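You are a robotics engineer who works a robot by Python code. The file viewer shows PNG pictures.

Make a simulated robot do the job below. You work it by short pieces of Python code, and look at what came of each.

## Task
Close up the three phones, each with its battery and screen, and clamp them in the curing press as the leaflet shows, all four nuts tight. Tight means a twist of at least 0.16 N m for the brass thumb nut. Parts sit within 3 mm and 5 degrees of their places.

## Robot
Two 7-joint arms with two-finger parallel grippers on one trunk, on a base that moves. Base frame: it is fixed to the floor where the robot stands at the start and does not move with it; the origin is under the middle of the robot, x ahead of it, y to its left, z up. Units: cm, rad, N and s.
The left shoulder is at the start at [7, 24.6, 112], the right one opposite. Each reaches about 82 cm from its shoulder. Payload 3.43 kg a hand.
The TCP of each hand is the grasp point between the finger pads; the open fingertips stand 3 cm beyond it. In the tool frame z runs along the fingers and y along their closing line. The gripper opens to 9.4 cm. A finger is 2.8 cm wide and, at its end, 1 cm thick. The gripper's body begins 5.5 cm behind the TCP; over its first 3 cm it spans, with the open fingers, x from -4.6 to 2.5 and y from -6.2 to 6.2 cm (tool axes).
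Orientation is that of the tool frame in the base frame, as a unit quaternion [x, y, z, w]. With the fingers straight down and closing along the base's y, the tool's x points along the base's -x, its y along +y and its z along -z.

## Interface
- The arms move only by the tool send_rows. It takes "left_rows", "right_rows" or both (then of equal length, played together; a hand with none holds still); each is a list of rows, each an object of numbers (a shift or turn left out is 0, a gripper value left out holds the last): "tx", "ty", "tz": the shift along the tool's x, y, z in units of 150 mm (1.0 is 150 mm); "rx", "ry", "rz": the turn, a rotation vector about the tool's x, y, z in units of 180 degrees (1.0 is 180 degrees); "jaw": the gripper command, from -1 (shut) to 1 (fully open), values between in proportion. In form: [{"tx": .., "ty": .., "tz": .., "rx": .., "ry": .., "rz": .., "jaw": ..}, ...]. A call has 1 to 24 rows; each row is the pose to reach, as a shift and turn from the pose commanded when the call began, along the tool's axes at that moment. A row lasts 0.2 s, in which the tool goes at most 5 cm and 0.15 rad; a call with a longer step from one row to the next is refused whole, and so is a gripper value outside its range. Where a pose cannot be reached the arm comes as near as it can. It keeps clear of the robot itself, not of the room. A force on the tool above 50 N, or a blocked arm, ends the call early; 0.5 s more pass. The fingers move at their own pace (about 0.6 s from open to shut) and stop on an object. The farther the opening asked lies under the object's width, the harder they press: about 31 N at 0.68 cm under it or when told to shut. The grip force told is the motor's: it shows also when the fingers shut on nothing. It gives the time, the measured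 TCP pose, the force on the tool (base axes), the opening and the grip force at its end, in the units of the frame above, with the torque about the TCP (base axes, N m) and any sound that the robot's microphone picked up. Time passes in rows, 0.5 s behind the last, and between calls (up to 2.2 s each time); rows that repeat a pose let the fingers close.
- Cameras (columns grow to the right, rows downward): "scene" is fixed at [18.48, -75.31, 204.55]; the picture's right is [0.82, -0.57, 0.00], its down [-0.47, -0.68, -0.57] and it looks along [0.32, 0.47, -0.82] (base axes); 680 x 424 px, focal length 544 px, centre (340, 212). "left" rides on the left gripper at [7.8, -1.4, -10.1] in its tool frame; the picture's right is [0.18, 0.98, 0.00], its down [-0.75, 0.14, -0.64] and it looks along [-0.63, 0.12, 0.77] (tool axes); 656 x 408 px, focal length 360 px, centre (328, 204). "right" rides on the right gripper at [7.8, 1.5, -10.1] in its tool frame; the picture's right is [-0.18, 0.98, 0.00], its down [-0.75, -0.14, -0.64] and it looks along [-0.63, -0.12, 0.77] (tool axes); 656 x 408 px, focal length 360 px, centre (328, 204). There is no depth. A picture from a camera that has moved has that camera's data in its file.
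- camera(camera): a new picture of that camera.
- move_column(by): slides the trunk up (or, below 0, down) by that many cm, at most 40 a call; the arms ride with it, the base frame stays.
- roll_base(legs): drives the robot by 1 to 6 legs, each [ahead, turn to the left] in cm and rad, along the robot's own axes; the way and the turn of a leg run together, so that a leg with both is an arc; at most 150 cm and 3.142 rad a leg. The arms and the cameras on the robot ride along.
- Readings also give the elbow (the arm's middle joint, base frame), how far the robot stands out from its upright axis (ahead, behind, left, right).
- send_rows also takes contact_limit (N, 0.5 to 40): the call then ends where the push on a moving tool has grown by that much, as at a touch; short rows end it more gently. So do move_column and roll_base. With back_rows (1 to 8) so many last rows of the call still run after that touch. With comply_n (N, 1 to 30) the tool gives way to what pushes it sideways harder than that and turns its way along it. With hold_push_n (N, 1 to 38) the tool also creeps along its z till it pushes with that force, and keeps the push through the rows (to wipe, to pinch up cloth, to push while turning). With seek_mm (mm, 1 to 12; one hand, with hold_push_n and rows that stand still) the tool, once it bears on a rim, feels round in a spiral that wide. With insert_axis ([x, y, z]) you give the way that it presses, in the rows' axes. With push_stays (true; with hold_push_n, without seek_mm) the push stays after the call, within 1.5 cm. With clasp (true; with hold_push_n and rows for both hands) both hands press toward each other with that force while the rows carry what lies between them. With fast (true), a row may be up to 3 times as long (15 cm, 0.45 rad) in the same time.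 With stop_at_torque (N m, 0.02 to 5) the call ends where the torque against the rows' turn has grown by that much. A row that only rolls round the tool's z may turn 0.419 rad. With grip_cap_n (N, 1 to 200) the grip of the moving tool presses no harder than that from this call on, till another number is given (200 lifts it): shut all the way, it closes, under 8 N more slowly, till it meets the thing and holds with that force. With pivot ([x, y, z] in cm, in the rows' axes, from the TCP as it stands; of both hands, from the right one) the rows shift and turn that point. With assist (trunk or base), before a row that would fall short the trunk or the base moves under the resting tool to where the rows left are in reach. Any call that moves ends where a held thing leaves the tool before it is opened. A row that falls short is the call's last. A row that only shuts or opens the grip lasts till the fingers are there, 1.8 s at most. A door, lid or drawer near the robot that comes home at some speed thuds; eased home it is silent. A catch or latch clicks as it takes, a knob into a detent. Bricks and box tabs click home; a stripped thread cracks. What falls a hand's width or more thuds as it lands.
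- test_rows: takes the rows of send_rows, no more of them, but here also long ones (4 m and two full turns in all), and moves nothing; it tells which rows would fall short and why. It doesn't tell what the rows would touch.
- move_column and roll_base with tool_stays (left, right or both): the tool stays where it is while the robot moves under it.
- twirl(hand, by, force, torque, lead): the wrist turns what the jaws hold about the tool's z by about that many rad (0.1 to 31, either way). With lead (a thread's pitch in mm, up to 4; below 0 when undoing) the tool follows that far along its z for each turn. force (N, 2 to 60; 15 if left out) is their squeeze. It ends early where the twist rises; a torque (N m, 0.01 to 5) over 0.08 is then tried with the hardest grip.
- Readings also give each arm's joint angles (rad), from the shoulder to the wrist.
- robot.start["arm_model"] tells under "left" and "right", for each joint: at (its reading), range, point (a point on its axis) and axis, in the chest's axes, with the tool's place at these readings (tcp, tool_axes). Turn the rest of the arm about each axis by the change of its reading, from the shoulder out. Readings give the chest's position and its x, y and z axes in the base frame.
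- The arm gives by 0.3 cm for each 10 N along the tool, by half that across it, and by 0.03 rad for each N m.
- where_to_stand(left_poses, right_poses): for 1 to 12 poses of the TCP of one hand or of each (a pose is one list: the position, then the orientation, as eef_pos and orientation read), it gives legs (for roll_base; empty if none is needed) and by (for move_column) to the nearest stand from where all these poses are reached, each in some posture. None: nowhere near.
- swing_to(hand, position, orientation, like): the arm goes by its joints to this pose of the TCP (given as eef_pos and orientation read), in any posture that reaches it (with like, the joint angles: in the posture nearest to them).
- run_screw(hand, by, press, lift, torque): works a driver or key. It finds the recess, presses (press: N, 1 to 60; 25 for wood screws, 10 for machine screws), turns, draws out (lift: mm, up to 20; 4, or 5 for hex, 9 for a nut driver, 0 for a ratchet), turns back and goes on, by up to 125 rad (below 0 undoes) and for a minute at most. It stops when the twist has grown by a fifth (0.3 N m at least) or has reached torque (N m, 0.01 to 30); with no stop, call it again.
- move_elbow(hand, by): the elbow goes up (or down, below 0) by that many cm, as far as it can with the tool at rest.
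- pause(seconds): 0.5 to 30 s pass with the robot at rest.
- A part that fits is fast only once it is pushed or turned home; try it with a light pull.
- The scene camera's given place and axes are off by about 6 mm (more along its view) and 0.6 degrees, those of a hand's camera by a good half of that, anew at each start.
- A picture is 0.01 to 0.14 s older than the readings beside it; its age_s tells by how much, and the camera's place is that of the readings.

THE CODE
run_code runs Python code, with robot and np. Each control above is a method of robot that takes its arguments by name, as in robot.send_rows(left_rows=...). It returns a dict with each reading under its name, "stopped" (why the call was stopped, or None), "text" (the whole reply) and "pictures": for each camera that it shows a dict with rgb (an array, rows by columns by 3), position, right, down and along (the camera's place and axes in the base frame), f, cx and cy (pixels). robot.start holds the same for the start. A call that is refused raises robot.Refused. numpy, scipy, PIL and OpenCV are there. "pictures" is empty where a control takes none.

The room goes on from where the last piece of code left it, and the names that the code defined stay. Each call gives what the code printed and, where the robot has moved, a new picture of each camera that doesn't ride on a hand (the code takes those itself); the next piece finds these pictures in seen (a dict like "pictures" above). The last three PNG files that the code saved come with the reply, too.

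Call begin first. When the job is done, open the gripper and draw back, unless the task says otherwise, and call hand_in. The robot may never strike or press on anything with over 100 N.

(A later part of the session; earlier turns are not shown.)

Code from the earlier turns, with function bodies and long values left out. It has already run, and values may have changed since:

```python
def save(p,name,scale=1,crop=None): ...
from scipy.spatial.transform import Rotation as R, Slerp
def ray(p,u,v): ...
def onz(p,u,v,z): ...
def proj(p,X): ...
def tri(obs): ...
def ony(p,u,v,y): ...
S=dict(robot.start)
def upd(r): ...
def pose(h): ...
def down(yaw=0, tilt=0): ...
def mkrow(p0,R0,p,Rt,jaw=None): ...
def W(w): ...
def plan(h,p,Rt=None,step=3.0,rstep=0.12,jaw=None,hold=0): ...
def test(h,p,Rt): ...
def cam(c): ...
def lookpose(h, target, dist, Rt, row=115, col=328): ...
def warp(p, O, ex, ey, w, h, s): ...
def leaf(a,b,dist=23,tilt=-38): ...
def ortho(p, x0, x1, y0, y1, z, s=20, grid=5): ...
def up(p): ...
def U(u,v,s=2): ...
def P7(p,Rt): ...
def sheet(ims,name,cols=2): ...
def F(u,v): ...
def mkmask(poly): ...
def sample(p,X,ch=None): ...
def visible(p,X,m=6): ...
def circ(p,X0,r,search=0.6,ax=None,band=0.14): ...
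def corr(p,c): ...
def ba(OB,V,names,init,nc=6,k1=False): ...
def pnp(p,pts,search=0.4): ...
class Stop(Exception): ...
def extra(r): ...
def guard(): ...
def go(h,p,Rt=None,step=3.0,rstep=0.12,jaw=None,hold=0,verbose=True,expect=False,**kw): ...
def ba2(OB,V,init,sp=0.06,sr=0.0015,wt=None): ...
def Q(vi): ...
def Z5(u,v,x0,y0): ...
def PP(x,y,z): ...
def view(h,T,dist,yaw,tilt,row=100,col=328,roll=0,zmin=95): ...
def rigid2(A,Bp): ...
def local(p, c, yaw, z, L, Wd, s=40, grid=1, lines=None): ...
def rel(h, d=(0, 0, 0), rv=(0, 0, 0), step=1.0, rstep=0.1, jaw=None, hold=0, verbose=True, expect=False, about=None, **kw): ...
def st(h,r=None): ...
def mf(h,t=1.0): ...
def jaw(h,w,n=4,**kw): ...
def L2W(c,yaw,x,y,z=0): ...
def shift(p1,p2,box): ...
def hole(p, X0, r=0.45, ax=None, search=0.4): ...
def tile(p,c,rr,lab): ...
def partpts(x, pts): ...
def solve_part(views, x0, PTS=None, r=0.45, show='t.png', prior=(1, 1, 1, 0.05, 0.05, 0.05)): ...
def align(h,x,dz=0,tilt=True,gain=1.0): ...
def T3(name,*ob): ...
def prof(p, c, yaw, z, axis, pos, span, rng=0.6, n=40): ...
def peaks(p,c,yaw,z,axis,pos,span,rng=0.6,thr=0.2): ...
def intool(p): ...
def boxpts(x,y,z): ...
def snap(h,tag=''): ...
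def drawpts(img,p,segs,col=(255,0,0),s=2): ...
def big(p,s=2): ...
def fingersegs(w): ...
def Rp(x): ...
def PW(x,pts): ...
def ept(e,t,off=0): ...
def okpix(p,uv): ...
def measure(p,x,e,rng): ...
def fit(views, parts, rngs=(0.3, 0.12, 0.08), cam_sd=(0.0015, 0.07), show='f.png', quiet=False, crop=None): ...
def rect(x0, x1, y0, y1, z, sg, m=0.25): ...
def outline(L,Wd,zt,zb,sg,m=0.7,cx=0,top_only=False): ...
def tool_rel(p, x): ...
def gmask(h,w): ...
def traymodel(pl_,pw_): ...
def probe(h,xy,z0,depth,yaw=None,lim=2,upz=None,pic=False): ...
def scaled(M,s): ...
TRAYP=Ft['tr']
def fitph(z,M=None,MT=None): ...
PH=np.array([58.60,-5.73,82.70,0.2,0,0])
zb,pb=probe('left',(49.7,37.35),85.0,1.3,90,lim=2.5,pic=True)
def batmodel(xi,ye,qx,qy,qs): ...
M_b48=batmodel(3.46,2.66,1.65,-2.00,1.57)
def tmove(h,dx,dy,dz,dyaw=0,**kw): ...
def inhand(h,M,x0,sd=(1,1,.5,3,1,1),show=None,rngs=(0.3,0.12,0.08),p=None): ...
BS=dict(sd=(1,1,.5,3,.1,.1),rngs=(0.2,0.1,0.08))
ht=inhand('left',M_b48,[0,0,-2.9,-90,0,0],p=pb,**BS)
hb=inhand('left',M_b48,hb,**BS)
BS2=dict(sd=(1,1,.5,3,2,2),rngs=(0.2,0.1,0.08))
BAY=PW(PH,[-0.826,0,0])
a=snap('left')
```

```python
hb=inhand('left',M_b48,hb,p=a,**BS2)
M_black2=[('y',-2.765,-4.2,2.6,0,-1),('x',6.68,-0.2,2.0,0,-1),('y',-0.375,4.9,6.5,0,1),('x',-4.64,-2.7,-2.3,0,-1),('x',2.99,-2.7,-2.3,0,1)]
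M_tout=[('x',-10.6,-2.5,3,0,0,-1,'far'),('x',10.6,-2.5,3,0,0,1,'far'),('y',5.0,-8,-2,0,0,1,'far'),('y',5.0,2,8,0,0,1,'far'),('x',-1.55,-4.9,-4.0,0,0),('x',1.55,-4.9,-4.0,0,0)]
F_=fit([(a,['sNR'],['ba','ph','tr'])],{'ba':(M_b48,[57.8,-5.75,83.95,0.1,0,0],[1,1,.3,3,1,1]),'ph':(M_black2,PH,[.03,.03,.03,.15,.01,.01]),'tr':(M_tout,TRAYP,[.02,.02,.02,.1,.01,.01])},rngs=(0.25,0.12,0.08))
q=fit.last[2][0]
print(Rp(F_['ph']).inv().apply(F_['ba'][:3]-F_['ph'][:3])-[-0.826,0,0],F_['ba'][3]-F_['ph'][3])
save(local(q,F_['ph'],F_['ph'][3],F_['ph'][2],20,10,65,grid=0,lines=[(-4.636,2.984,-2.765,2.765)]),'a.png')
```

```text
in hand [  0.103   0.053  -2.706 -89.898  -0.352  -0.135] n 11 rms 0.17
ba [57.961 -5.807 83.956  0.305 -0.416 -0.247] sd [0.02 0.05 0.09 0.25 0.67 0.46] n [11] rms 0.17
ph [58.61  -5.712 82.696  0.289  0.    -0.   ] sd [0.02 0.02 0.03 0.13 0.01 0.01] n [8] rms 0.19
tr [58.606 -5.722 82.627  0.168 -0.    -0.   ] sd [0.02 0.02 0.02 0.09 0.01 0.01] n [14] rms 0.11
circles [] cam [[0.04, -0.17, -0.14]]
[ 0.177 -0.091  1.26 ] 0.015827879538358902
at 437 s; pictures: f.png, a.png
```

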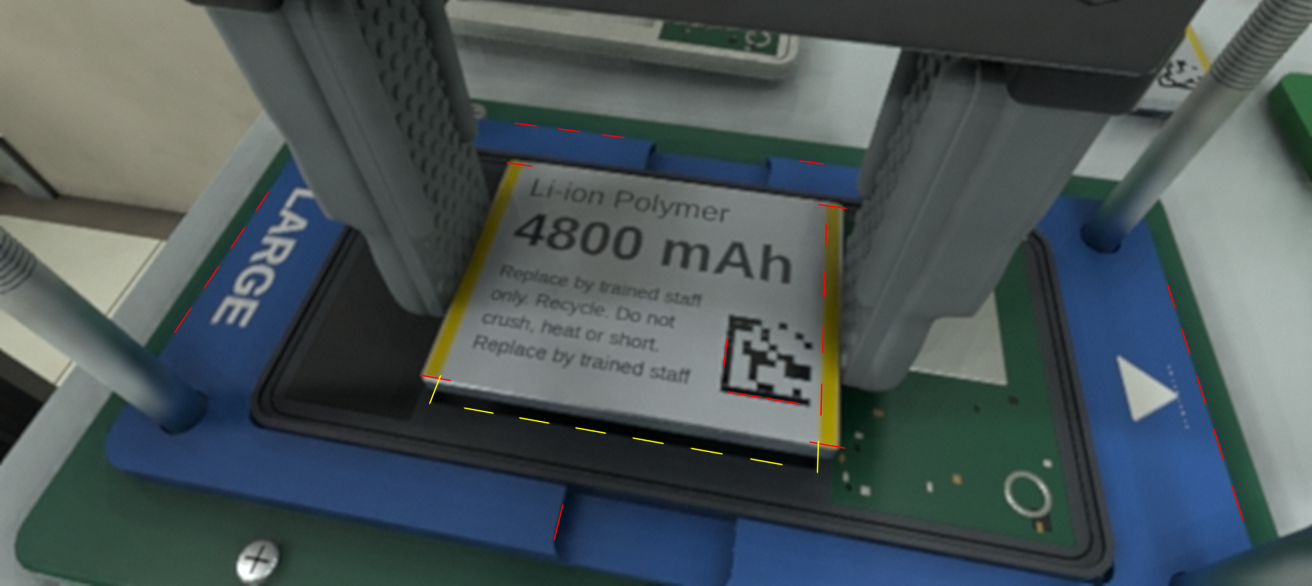

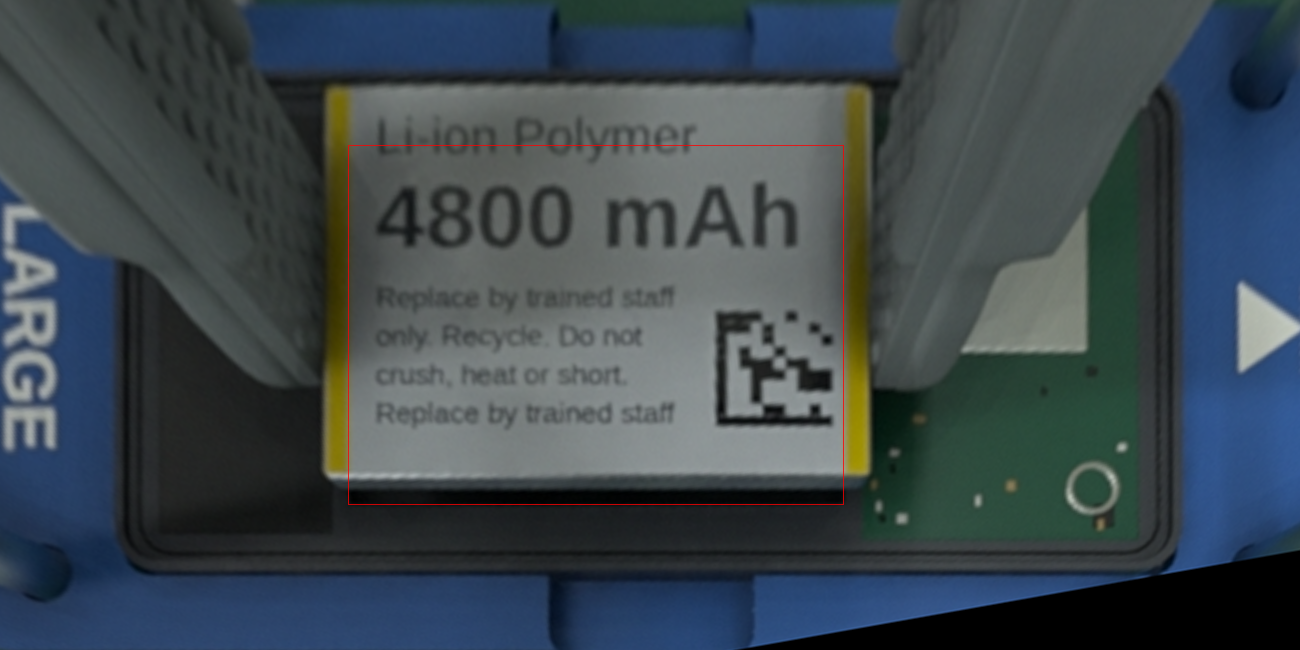

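```python
def batfit(z):
    a=snap('left')
    F_=fit([(a,['sNR'],['ba','ph','tr'])],{'ba':(MB,[BAY[0],BAY[1],z,PH[3],0,0],[1,1,.3,3,.5,.5]),'ph':(MP2,PH,[.03,.03,.03,.15,.01,.01]),'tr':(M_tout,TRAYP,[.02,.02,.02,.1,.01,.01])},rngs=(0.25,0.12,0.08),quiet=True)
    d=Rp(F_['ph']).inv().apply(F_['ba'][:3]-F_['ph'][:3])-[BAYX,0,0]; print('battery off',d,'yaw',round(F_['ba'][3]-F_['ph'][3],2),'tilt',F_['ba'][4:],'rms',np.sqrt(np.mean(fit.last[1]**2)).round(2)); return d,F_
MB,MP2,BAYX=M_b48,M_black2,-0.826
rel('left',(-0.177,0.09,-0.6),step=0.3,hold=2)
d,F_=batfit(83.35)
```

```text
left pos [57.69, -5.73, 85.98] rpy [-0.32  0.32 90.08] F [0.1, -0.5, -0.2] M [0.01, 0.0, 0.0] w 7.47 gf 9.0
battery off [-0.007  0.026  0.582] yaw 0.01 tilt [-0.134 -0.134] rms 0.15
at 438 s; pictures: scene, f.png
```

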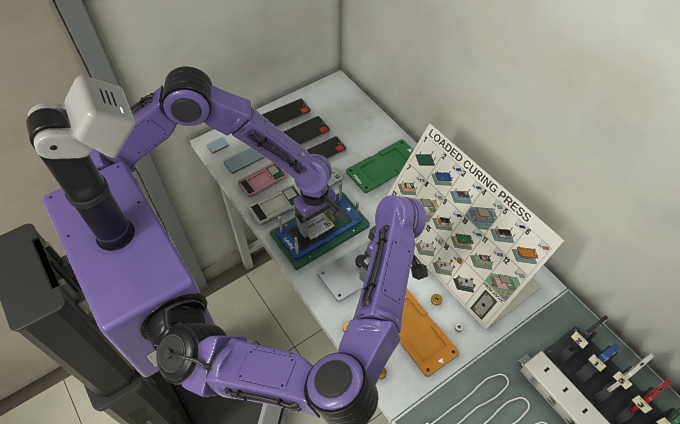

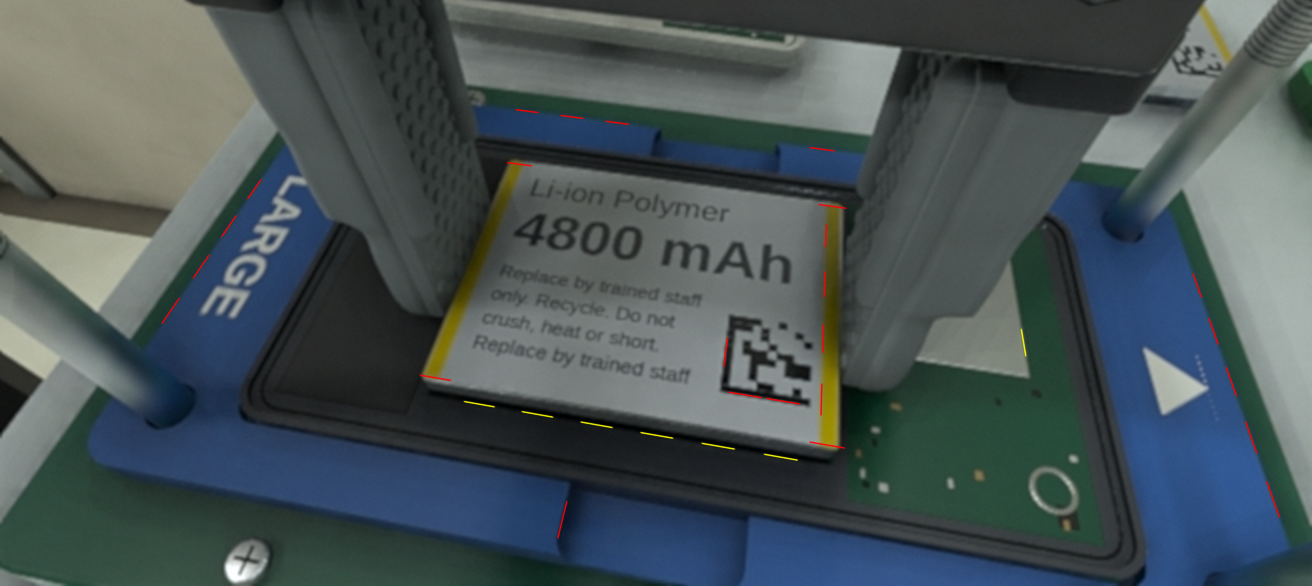

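```python
r=rel('left',(0,-0.02,-0.45),step=0.04,contact_limit=2.5,expect=True)
d,F_=batfit(83.0)
```

```text
left pos [57.64, -5.62, 85.66] rpy [-0.32  0.32 90.08] F [-0.1, -0.4, -0.1] M [-0.01, -0.02, 0.0] w 7.47 gf 9.6
battery off [0.001 0.105 0.206] yaw 0.06 tilt [-0.163 -0.146] rms 0.19
at 441 s; pictures: scene, f.png
```

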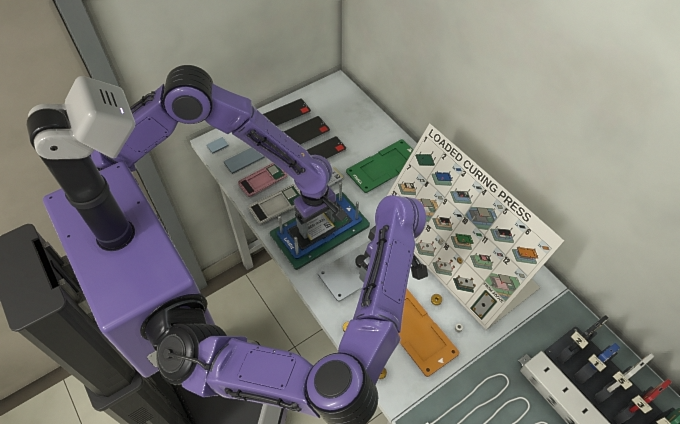

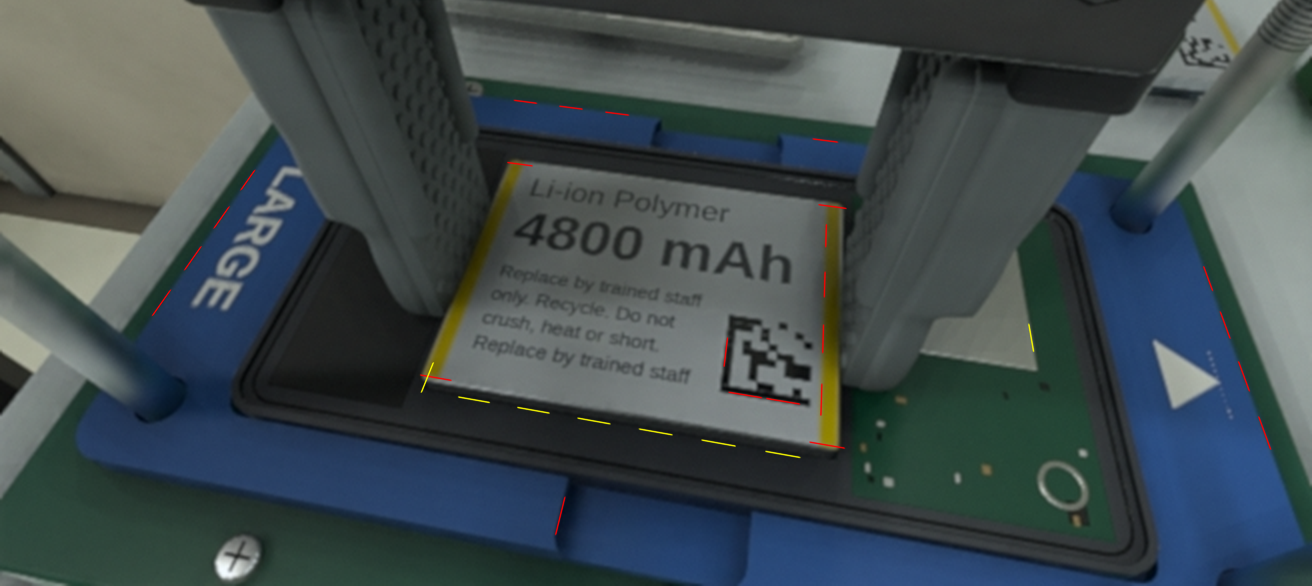

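```python
jaw('left',8.2,grip_cap_n=200)
rel('left',(0,0,1.5),step=0.5,hold=1)
d,F_=batfit(82.65)
```

```text
left pos [57.67, -5.65, 85.63] rpy [-0.32  0.32 90.08] F [0.2, -0.2, -0.3] M [0.01, -0.01, 0.03] w 8.18 gf 0.1
left pos [57.64, -5.8, 87.04] rpy [-0.32  0.32 90.08] F [0.4, 0.4, 0.5] M [-0.01, 0.03, 0.03] w 8.18 gf 0.0
battery off [ 0.229 -0.128  0.476] yaw -0.49 tilt [-0.242 -0.1  ] rms 0.26
at 443 s; pictures: scene, f.png
```

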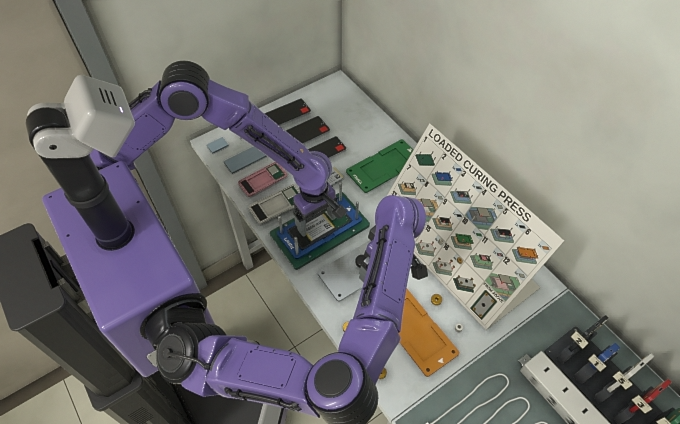

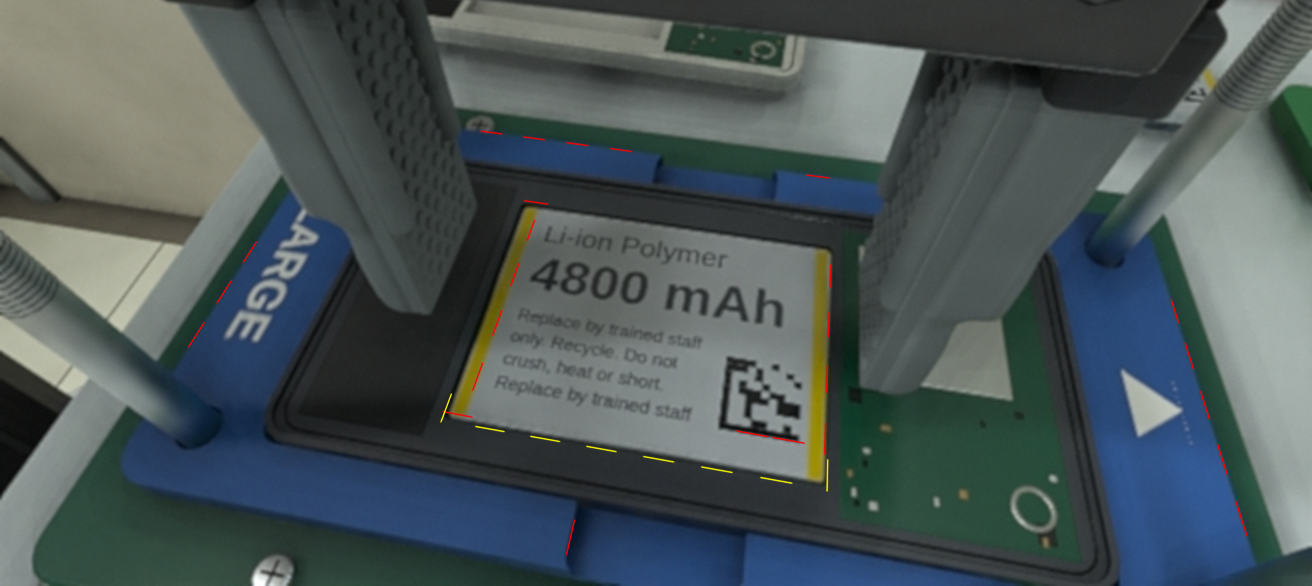

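```python
a=snap('left')
F_=fit([(a,['sNR'],['ba','ph','tr'])],{'ba':(MB,[BAY[0],BAY[1],82.65,PH[3],0,0],[1,1,.3,3,1,1]),'ph':(MP2[:3],PH,[.03,.03,.03,.15,.01,.01]),'tr':(M_tout,TRAYP,[.02,.02,.02,.1,.01,.01])},rngs=(0.12,0.08),show=None)
rel('left',(0,0,9),step=2,verbose=False)
go('left',[64,14,96],down(45),verbose=False)
go('left',[69,27,93],down(0),jaw=1,hold=3); print(S['left_elbow'])
s1=snap('left')
jaw('left',0.4)
zs,psn=probe('left',(73.3,27.2),85.0,1.5,0,lim=2.5,pic=True); print(tool_rel(psn,[0,0,0])[2])
go('left',[73.3,27.2,86],down(0),jaw=W(8.4),hold=4)
s2=snap('left'); save(up(s2),'a.png',2)
zt=(zs+tool_rel(psn,[0,0,0])[2][2])/2-2.97; print('top',zt)
cs_=(73.3,27.2)
sheet([local(p,cs_,0,zt,19,10,60) for p in (s1,s2)],'b.png',1)
```

```text
ba [57.794 -5.66  82.523  0.366 -1.192  0.275] sd [0.03 0.03 0.05 0.22 0.42 0.47] n [15] rms 0.18
ph [58.6   -5.758 82.691  0.333  0.    -0.   ] sd [0.03 0.02 0.03 0.13 0.01 0.01] n [6] rms 0.25
tr [58.603 -5.718 82.629  0.139  0.    -0.001] sd [0.02 0.02 0.02 0.09 0.01 0.01] n [9] rms 0.26
circles [] cam [[-0.09, -0.02, -0.03]]
elbow guard 31.66 -> [38.09, 29.02, 127.49]
elbow guard 31.12 -> [38.82, 28.28, 127.19]
left pos [68.99, 26.88, 93.13] rpy [0.   0.   0.23] F [-0.6, 0.5, -0.2] M [0.04, 0.01, -0.01] w 9.35 gf 0.0
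[38.82, 28.28, 127.19]
left pos [69.01, 26.91, 93.12] rpy [0.   0.   0.23] F [-0.1, 0.3, 0.3] M [0.0, 0.01, -0.01] w 0.31 gf 0.2
['stopped in row 21 (left hand): the force on the tool changed by as much as was asked; the commanded pose now l']
touch [73.37, 27.11, 84.08] [-0.38  0.18  0.59]
[73.511 27.026 83.988]
left pos [73.27, 27.25, 85.96] rpy [ 0.   -0.11 -0.46] F [0.4, 0.4, 0.3] M [0.01, 0.05, 0.01] w 8.44 gf 0.1
top 81.06395305472782
at 465 s; pictures: scene, a.png, b.png
```

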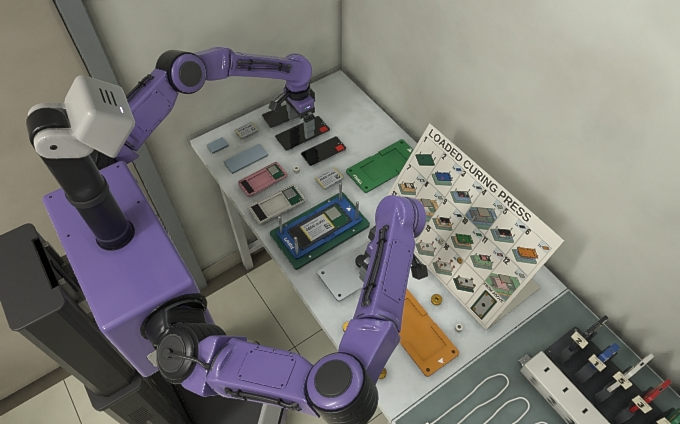

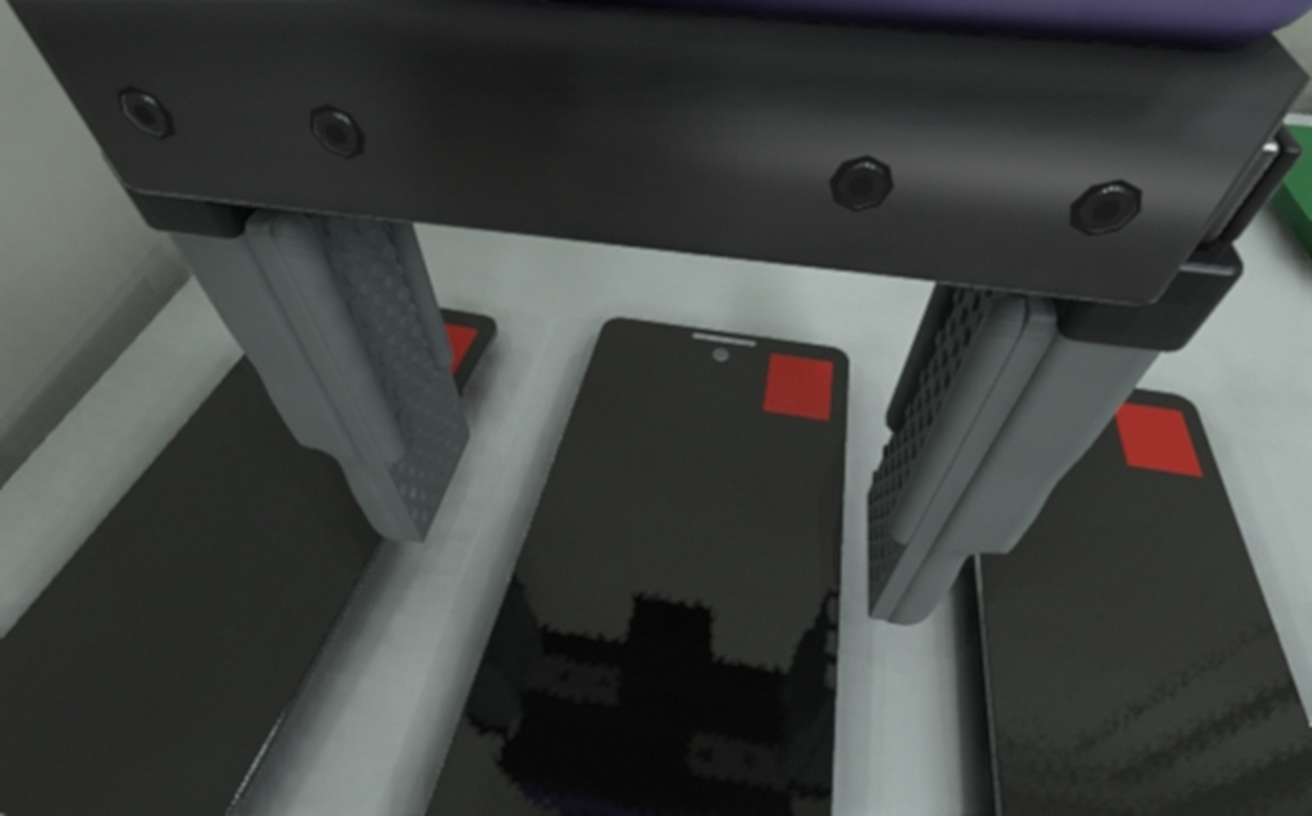

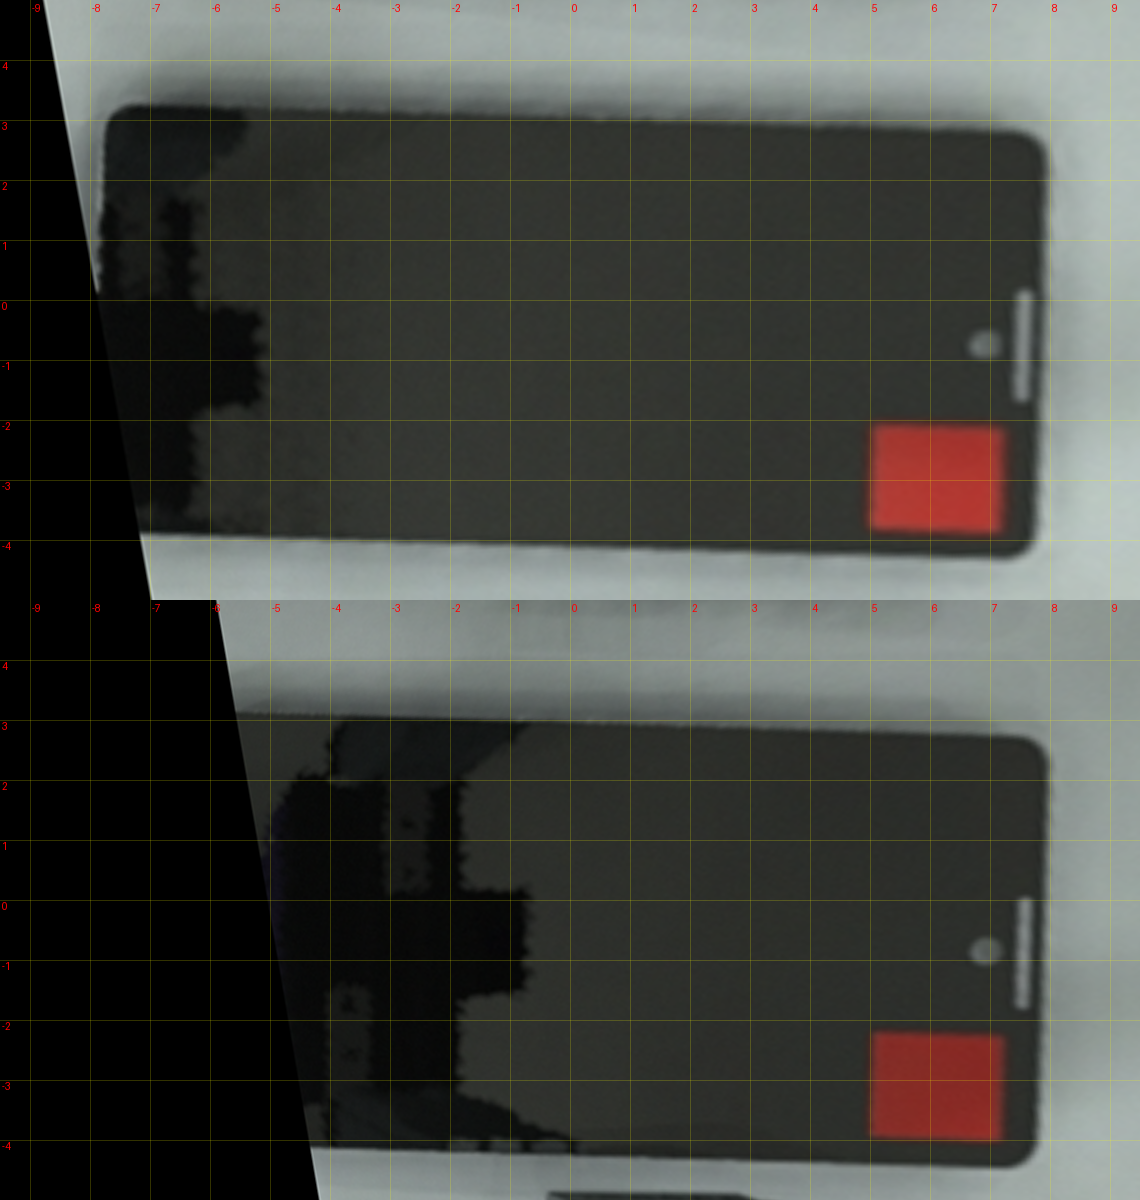

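```python
cs_=(73.33,26.62); ys=-1.65
for q in (s1,s2,psn):
    print(q['position'])
    for ax,pos,span in [('y',3.6,(-4,-2)),('y',3.6,(5,7)),('y',-3.6,(-4,-2)),('y',-3.6,(2,4)),('x',7.9,(1.2,2.8)),('x',-7.9,(1.5,2.8)),('x',5.05,(-3,-1.7)),('x',7.25,(-3,-1.7)),('y',-1.4,(5.3,7)),('y',-3.2,(5.3,7))]:
        print(' ',ax,pos,span,peaks(q,cs_,ys,zt,ax,pos,span,0.25,2))
```

```text
[ 61.616  25.45  102.753]
  y 3.6 (-4, -2) [(3.64, 5.3)]
  y 3.6 (5, 7) [(3.62, 6.5)]
  y -3.6 (-4, -2) [(-3.53, -11.7)]
  y -3.6 (2, 4) [(-3.53, -11.1)]
  x 7.9 (1.2, 2.8) [(7.84, 8.2)]
  x -7.9 (1.5, 2.8) [(-7.89, -13.6)]
  x 5.05 (-3, -1.7) [(5.06, 4.6)]
  x 7.25 (-3, -1.7) [(7.22, -4.0)]
  y -1.4 (5.3, 7) [(-1.34, -4.8)]
  y -3.2 (5.3, 7) [(-3.43, -3.2), (-3.09, 5.7)]
[65.697 25.756 95.783]
  y 3.6 (-4, -2) [(3.55, 9.5)]
  y 3.6 (5, 7) [(3.54, 8.6)]
  y -3.6 (-4, -2) [(-3.66, -19.7)]
  y -3.6 (2, 4) [(-3.67, -14.9)]
  x 7.9 (1.2, 2.8) [(7.87, 9.0)]
  x -7.9 (1.5, 2.8) []
  x 5.05 (-3, -1.7) [(5.06, 4.3)]
  x 7.25 (-3, -1.7) [(7.24, -3.8)]
  y -1.4 (5.3, 7) [(-1.47, -5.2)]
  y -3.2 (5.3, 7) [(-3.22, 5.9)]
[66.036 25.657 93.803]
  y 3.6 (-4, -2) [(3.68, 11.5)]
  y 3.6 (5, 7) []
  y -3.6 (-4, -2) [(-3.57, -22.0)]
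  y -3.6 (2, 4) [(-3.57, -17.8)]
  x 7.9 (1.2, 2.8) []
  x -7.9 (1.5, 2.8) []
  x 5.05 (-3, -1.7) [(5.27, 4.7)]
  x 7.25 (-3, -1.7) [(7.47, -4.6)]
  y -1.4 (5.3, 7) [(-1.38, -6.4), (-1.3, 7.9)]
  y -3.2 (5.3, 7) [(-3.11, 8.3)]
at 465 s; pictures: none, as the robot has not moved
```

```python
def scrmodel(L,Wd,tab):
    return outline(L,Wd,0,-0.2,-1,m=0.6,top_only=True)+rect(*tab,0,1,m=0.2)
M_sL=scrmodel(15.76,7.21,(5.07,7.25,-3.165,-1.415))
SS=dict(sd=(1,1,.5,3,.1,.1),rngs=(0.2,0.12,0.08))
ht=inhand('left',M_sL,[-0.1,-0.4,-2.93,-1.6,0,0],p=psn,**SS)
hs_=inhand('left',M_sL,[0,-0.6,-4.85,-1.2,0,0],p=s2,**SS)
tmove('left',hs_[0],hs_[1],0,hs_[3],hold=3)
hs_=inhand('left',M_sL,[0,0,hs_[2],0,0,0],**SS)
tmove('left',hs_[0],hs_[1],hs_[2]-ht[2]-0.38,step=0.25,contact_limit=3,hold=2)
hs_=inhand('left',M_sL,[0,0,ht[2]+0.38,0,0,0],show='f.png',**SS)
```

```text
in hand [-0.099 -0.369 -2.863 -1.234 -0.001  0.001] n 14 rms 0.09
in hand [ 0.091 -0.539 -4.915 -1.3   -0.008  0.024] n 28 rms 0.1
left pos [73.41, 26.75, 85.92] rpy [-0.12  0.11 -1.49] F [0.3, 0.1, 0.7] M [-0.01, 0.01, 0.01] w 8.44 gf 0.0
in hand [ 0.057 -0.027 -4.888 -0.263 -0.008  0.021] n 28 rms 0.1
left pos [73.44, 26.77, 83.57] rpy [-0.12  0.11 -1.49] F [1.3, 0.3, 0.7] M [0.01, 0.0, 0.01] w 8.44 gf 0.1
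in hand [-0.027 -0.032 -2.487 -0.303 -0.005  0.018] n 23 rms 0.15
at 468 s; pictures: scene, f.png
```

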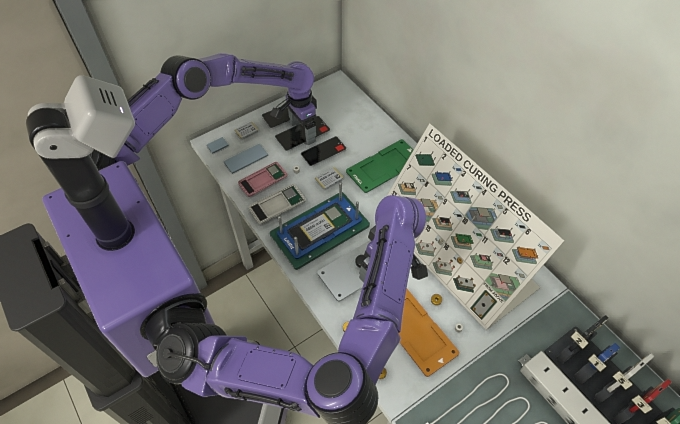

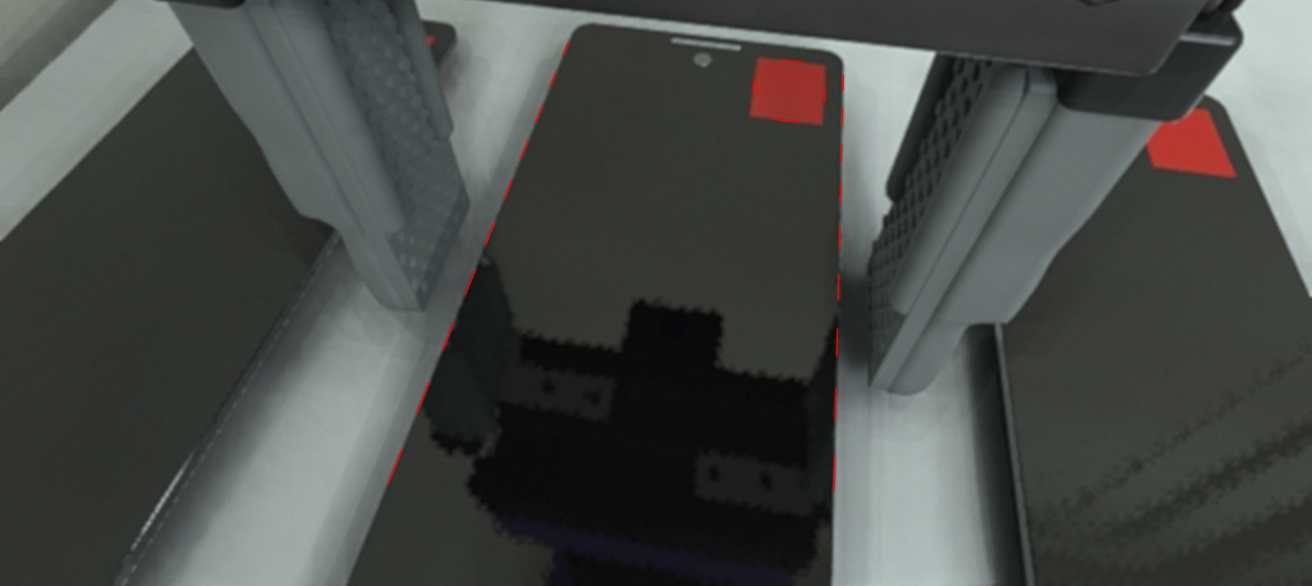

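```python
jaw('left',0,n=8,grip_cap_n=10)
SS2=dict(sd=(1,1,.5,3,2,2),rngs=(0.15,0.1,0.08))
h0=inhand('left',M_sL,hs_,**SS2)
rel('left',(0,0,0.5),step=0.15,hold=1); print(mf('left'))
h1=inhand('left',M_sL,h0,**SS2)
rel('left',(-1,0,0),step=0.5,verbose=False);rel('left',(1,0,0),step=0.5,verbose=False); print(mf('left',3)); h2=inhand('left',M_sL,h0,show='f.png',**SS2)
```

```text
left pos [73.44, 26.69, 83.6] rpy [-0.12  0.11 -1.49] F [-0.4, -0.1, 0.6] M [0.02, -0.02, -0.03] w 7.15 gf 8.7
in hand [-0.056  0.061 -2.424 -0.221 -0.679  0.135] n 15 rms 0.08
left pos [73.56, 26.71, 84.01] rpy [-0.12  0.11 -1.49] F [-0.5, -0.7, 0.3] M [0.01, 0.0, 0.0] w 7.15 gf 8.9
[-0.08 -0.11 -0.18]
in hand [-0.072  0.064 -2.418 -0.227 -0.911  0.142] n 15 rms 0.07
[ 0.07  0.01 -0.27]
in hand [-0.077  0.065 -2.416 -0.224 -0.973  0.149] n 15 rms 0.07
at 478 s; pictures: scene, f.png
```

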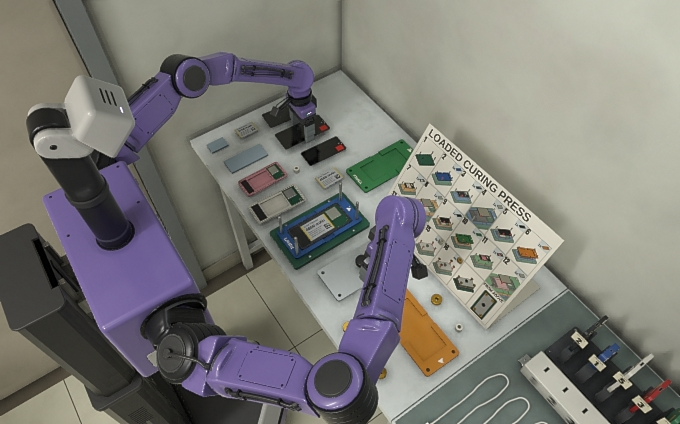

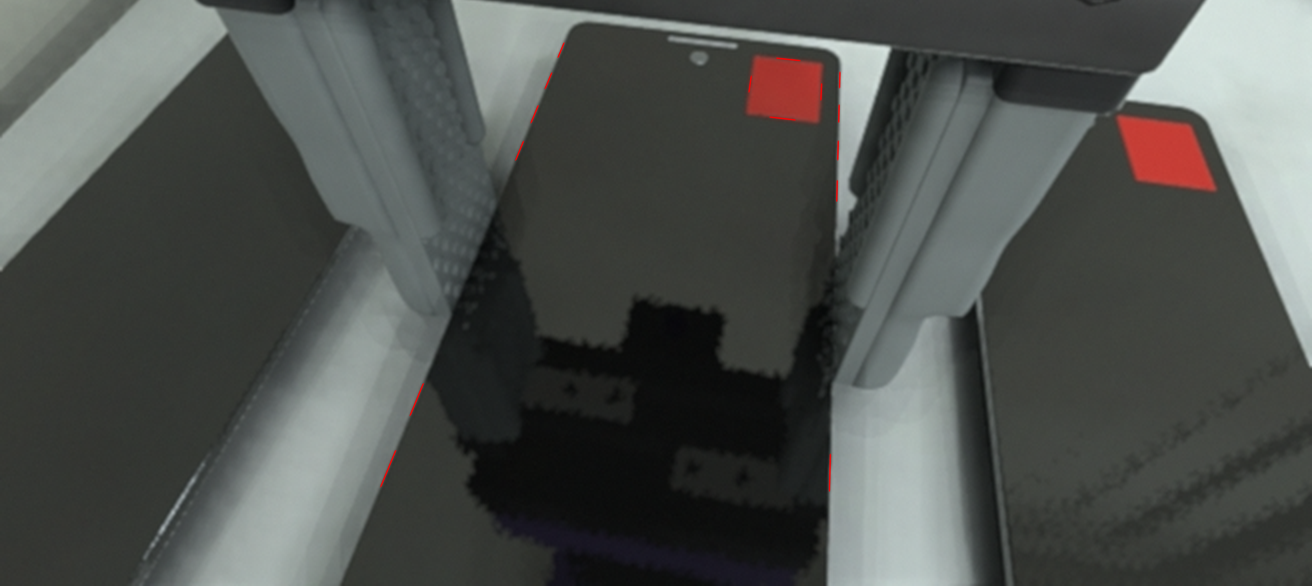

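```python
rel('left',(0,0,2),step=0.5,verbose=False)
go('left',[66,16,88],down(0.3),step=1.2,verbose=False)
go('left',[60,7,95.5],down(0.3),step=1.2,verbose=False)
go('left',[PH[0],PH[1],95.5],down(0.45),step=1.2,hold=2)
h2=inhand('left',M_sL,h0,**SS2)
rel('left',(0,0,-9.0),step=0.5,contact_limit=3,hold=1)
go('right',[58.5,-20,98],down(100,-8),step=1.5,hold=3,jaw=-1)
a=snap('left'); b=snap('right'); save(up(a),'a.png',2); save(up(b),'b.png',2)
```

```text
left pos [58.59, -5.66, 95.63] rpy [0.23 0.46 0.23] F [0.2, 0.5, 0.3] M [-0.01, 0.0, -0.03] w 7.15 gf 8.9
in hand [-0.072  0.065 -2.421 -0.235 -1.018  0.186] n 15 rms 0.09
left pos [58.8, -5.82, 86.55] rpy [0.23 0.46 0.23] F [0.9, 0.5, -0.4] M [-0.03, -0.01, -0.01] w 7.15 gf 9.0
right pos [58.48, -20.03, 98.03] rpy [ -0.04  -7.81 100.08] F [-0.1, -0.6, 0.3] M [-0.01, 0.02, -0.01] w 0.0 gf 24.2
at 495 s; pictures: scene, a.png, b.png
```

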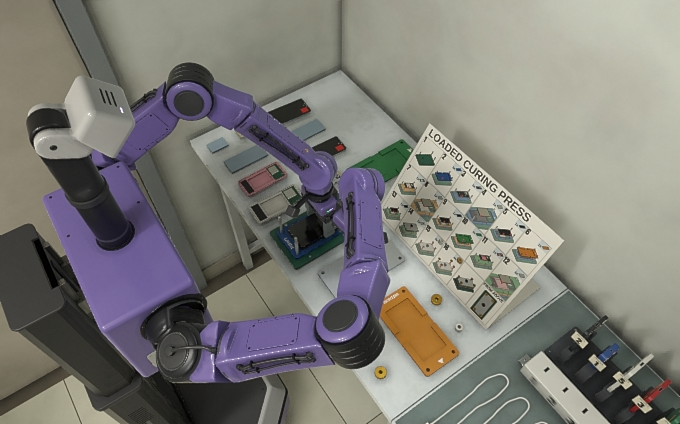

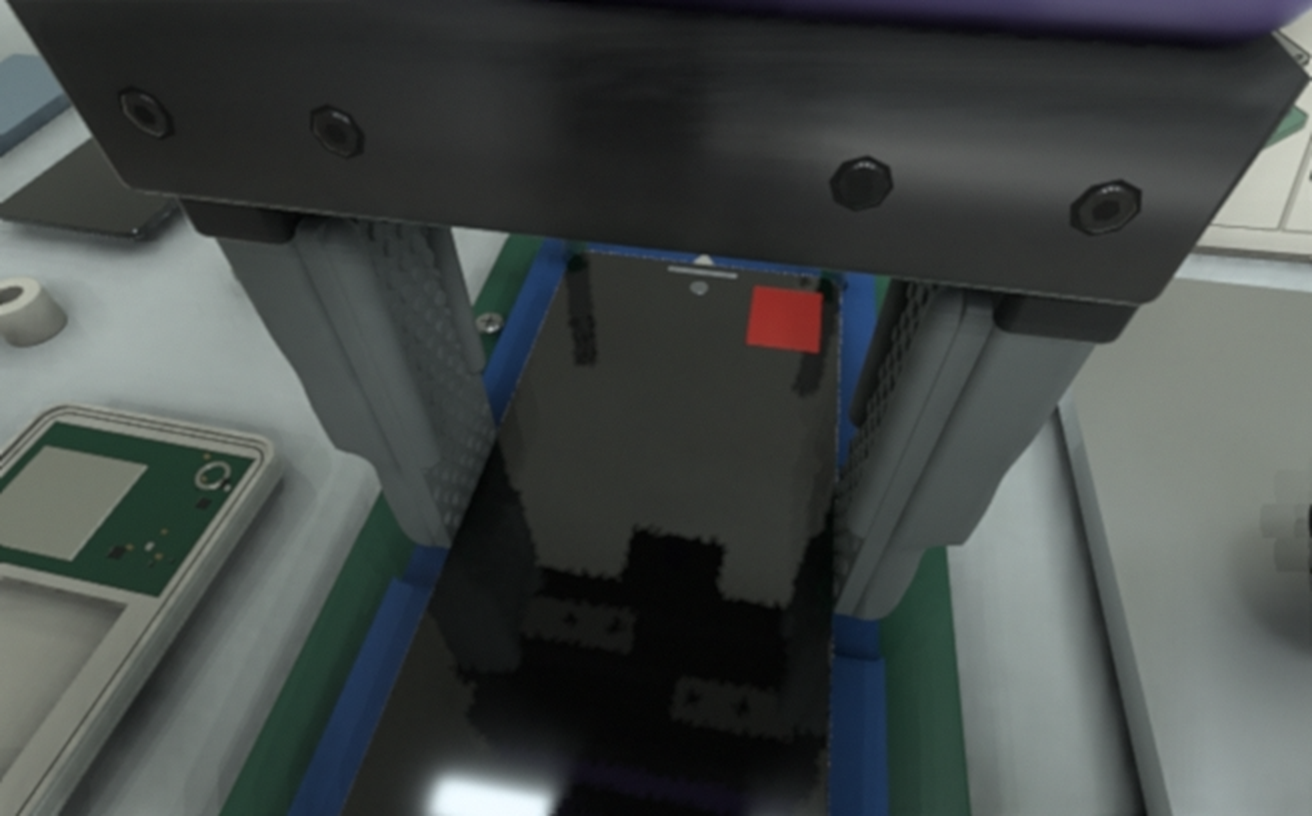

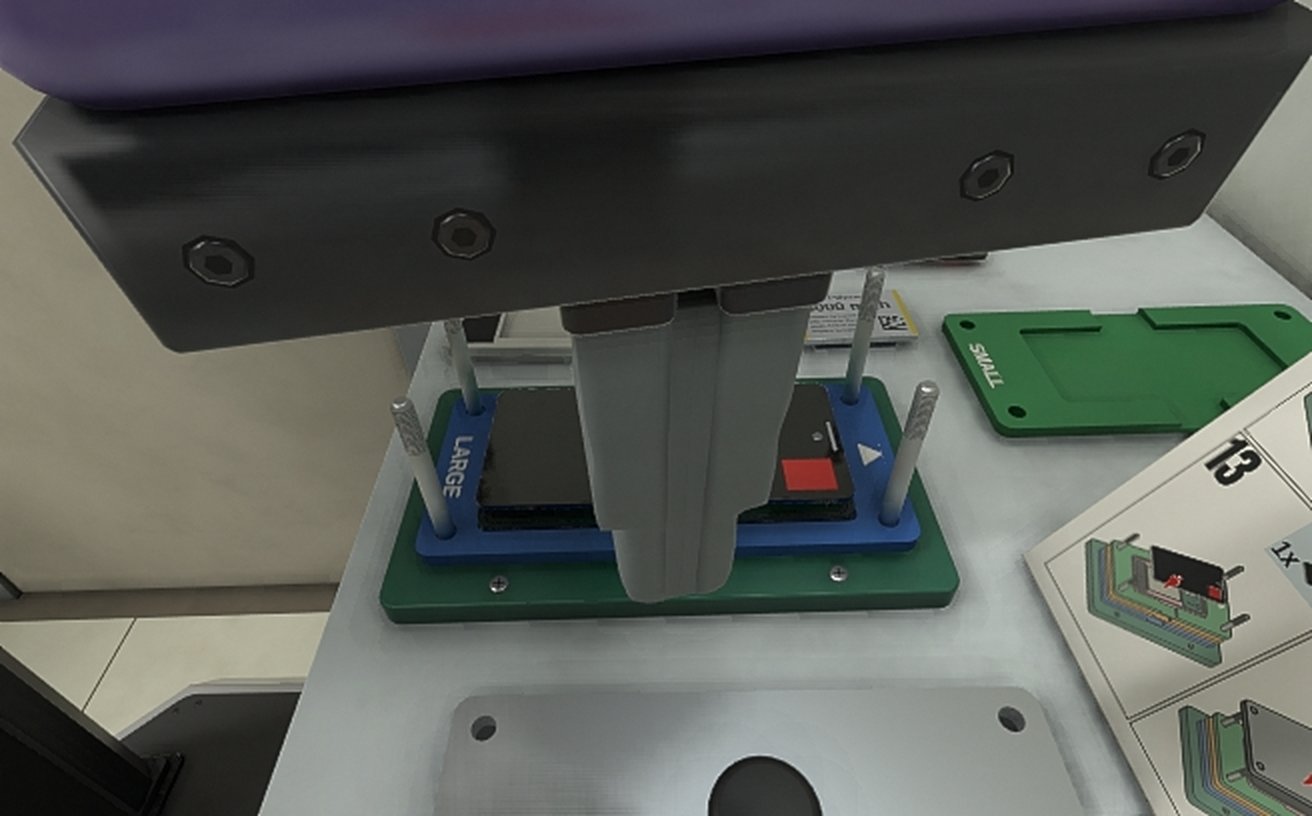

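```python
M_sL=scaled(M_sL,0.996)
M_tout2=[('x',-10.6,-2.5,3,0,0,-1,'far'),('x',10.6,-2.5,3,0,0,1,'far')]+[('y',s*5.0,x0,x1,0,0,s,'far') for s in(1,-1) for x0,x1 in((-8,-2),(2,8))]
PH=np.array([58.60,-5.735,82.69,0.25,0,0])
def scrfit(z,M,views=None,show='f.png'):
    a=snap('left'); b=snap('right')
    F_=fit([(b,['sNR','sFR','gR','gL','hNL','hFL'],['sc','tr']),(a,['sFL'],['sc','tr'])],{'sc':(M,[PH[0],PH[1],z,PH[3],0,0],[1,1,.4,3,.7,.5]),'tr':(M_tout2,TRAYP,[.01,.01,.02,.05,.01,.01])},rngs=(0.3,0.12,0.08),show=show)
    d=Rp(PH).inv().apply(F_['sc'][:3]-PH[:3]); print('screen off',d,'yaw',round(F_['sc'][3]-PH[3],2)); return d,F_['sc']
d,xs=scrfit(84.1,M_sL)
```

```text
sc [58.579 -5.872 84.075 -0.056 -0.482  0.633] sd [0.02 0.02 0.03 0.11 0.47 0.22] n [12, 15] rms 0.19
tr [58.61  -5.73  82.626  0.188 -0.    -0.   ] sd [0.01 0.01 0.02 0.05 0.01 0.01] n [10, 6] rms 0.24
circles [('sNR', 0.26), ('sFR', 0.1), ('gR', 0.02), ('gL', 0.08), ('hNL', 0.06), ('hFL', 0.06)] cam [[0.02, 0.05, -0.05], [-0.11, 0.03, -0.06]]
screen off [-0.022 -0.137  1.385] yaw -0.31
at 495 s; pictures: f.png
```

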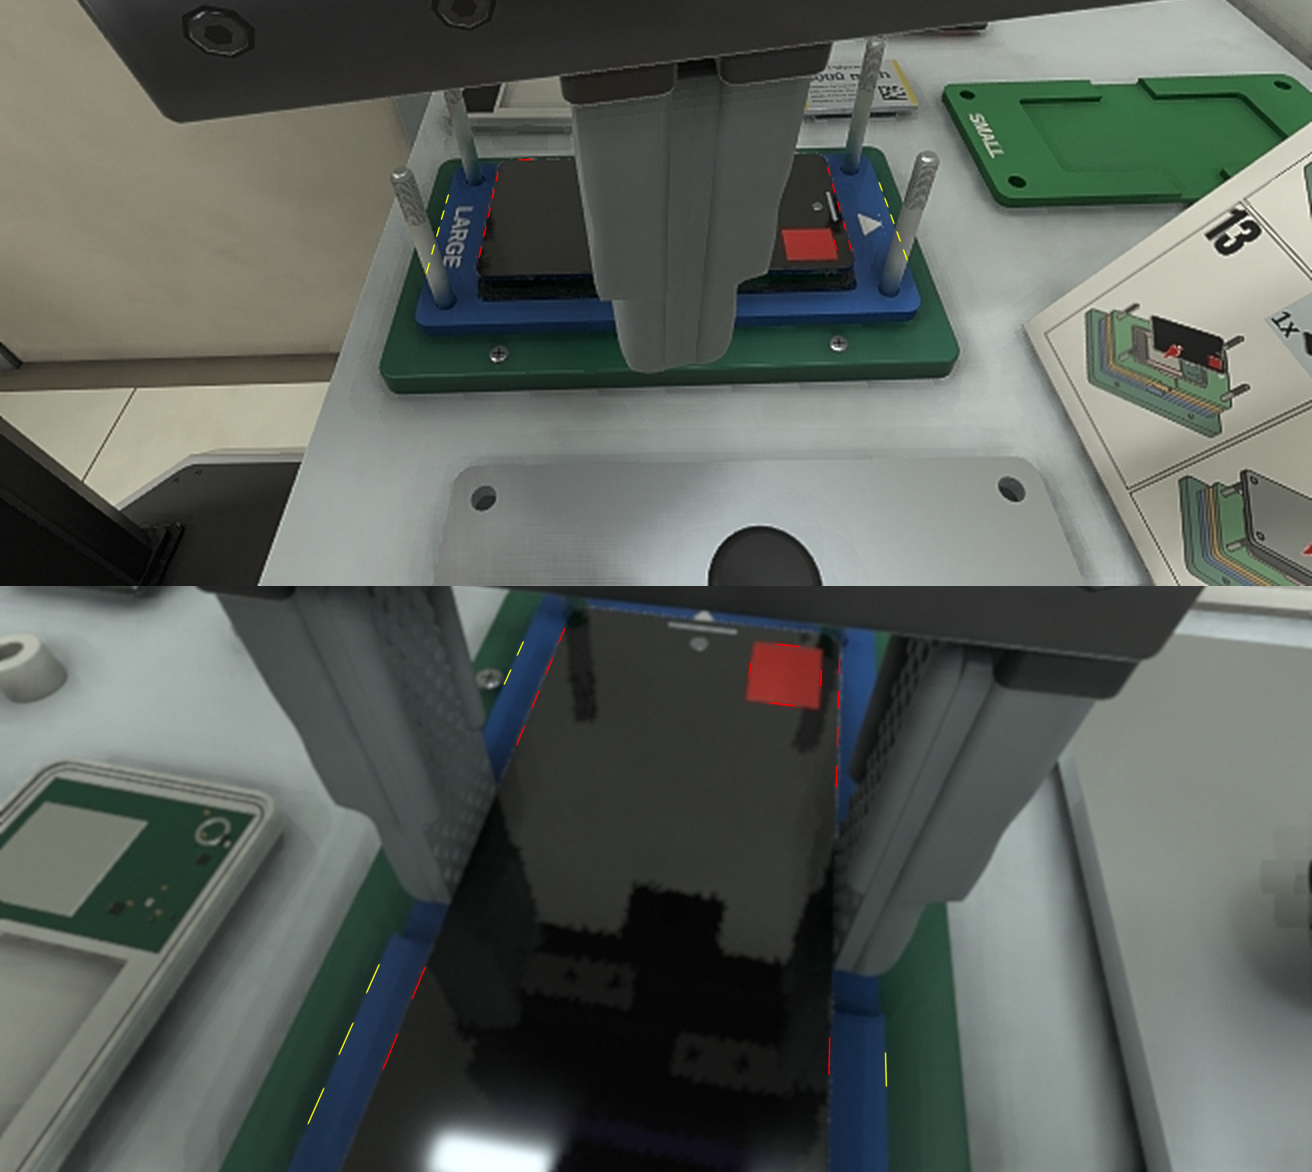

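```python
def corr_part(h,d,dyaw,dz=0,pitch=0,roll=0,c=None):
    rel(h,(-d[0],-d[1],dz),rv=np.radians([-roll,-pitch,-dyaw]),about=c,step=0.3,hold=3)
corr_part('left',d,xs[3]-PH[3],-0.5,pitch=0.5,c=xs[:3])
d,xs=scrfit(83.57,M_sL)
```

```text
left pos [58.71, -5.63, 86.07] rpy [-0.11  0.12  0.69] F [0.4, 0.5, -0.3] M [0.02, 0.0, 0.01] w 7.15 gf 9.4
sc [58.635 -5.726 83.623  0.471 -1.117  0.285] sd [0.02 0.02 0.03 0.11 0.48 0.24] n [11, 15] rms 0.26
tr [58.61  -5.729 82.619  0.19  -0.    -0.   ] sd [0.01 0.01 0.02 0.05 0.01 0.01] n [12, 6] rms 0.29
circles [('sNR', 0.26), ('sFR', 0.1), ('gR', 0.04), ('gL', 0.17), ('hNL', 0.1), ('hFL', 0.06)] cam [[0.02, 0.04, -0.05], [-0.16, -0.02, -0.21]]
screen off [0.035 0.009 0.933] yaw 0.22
at 496 s; pictures: scene, f.png
```

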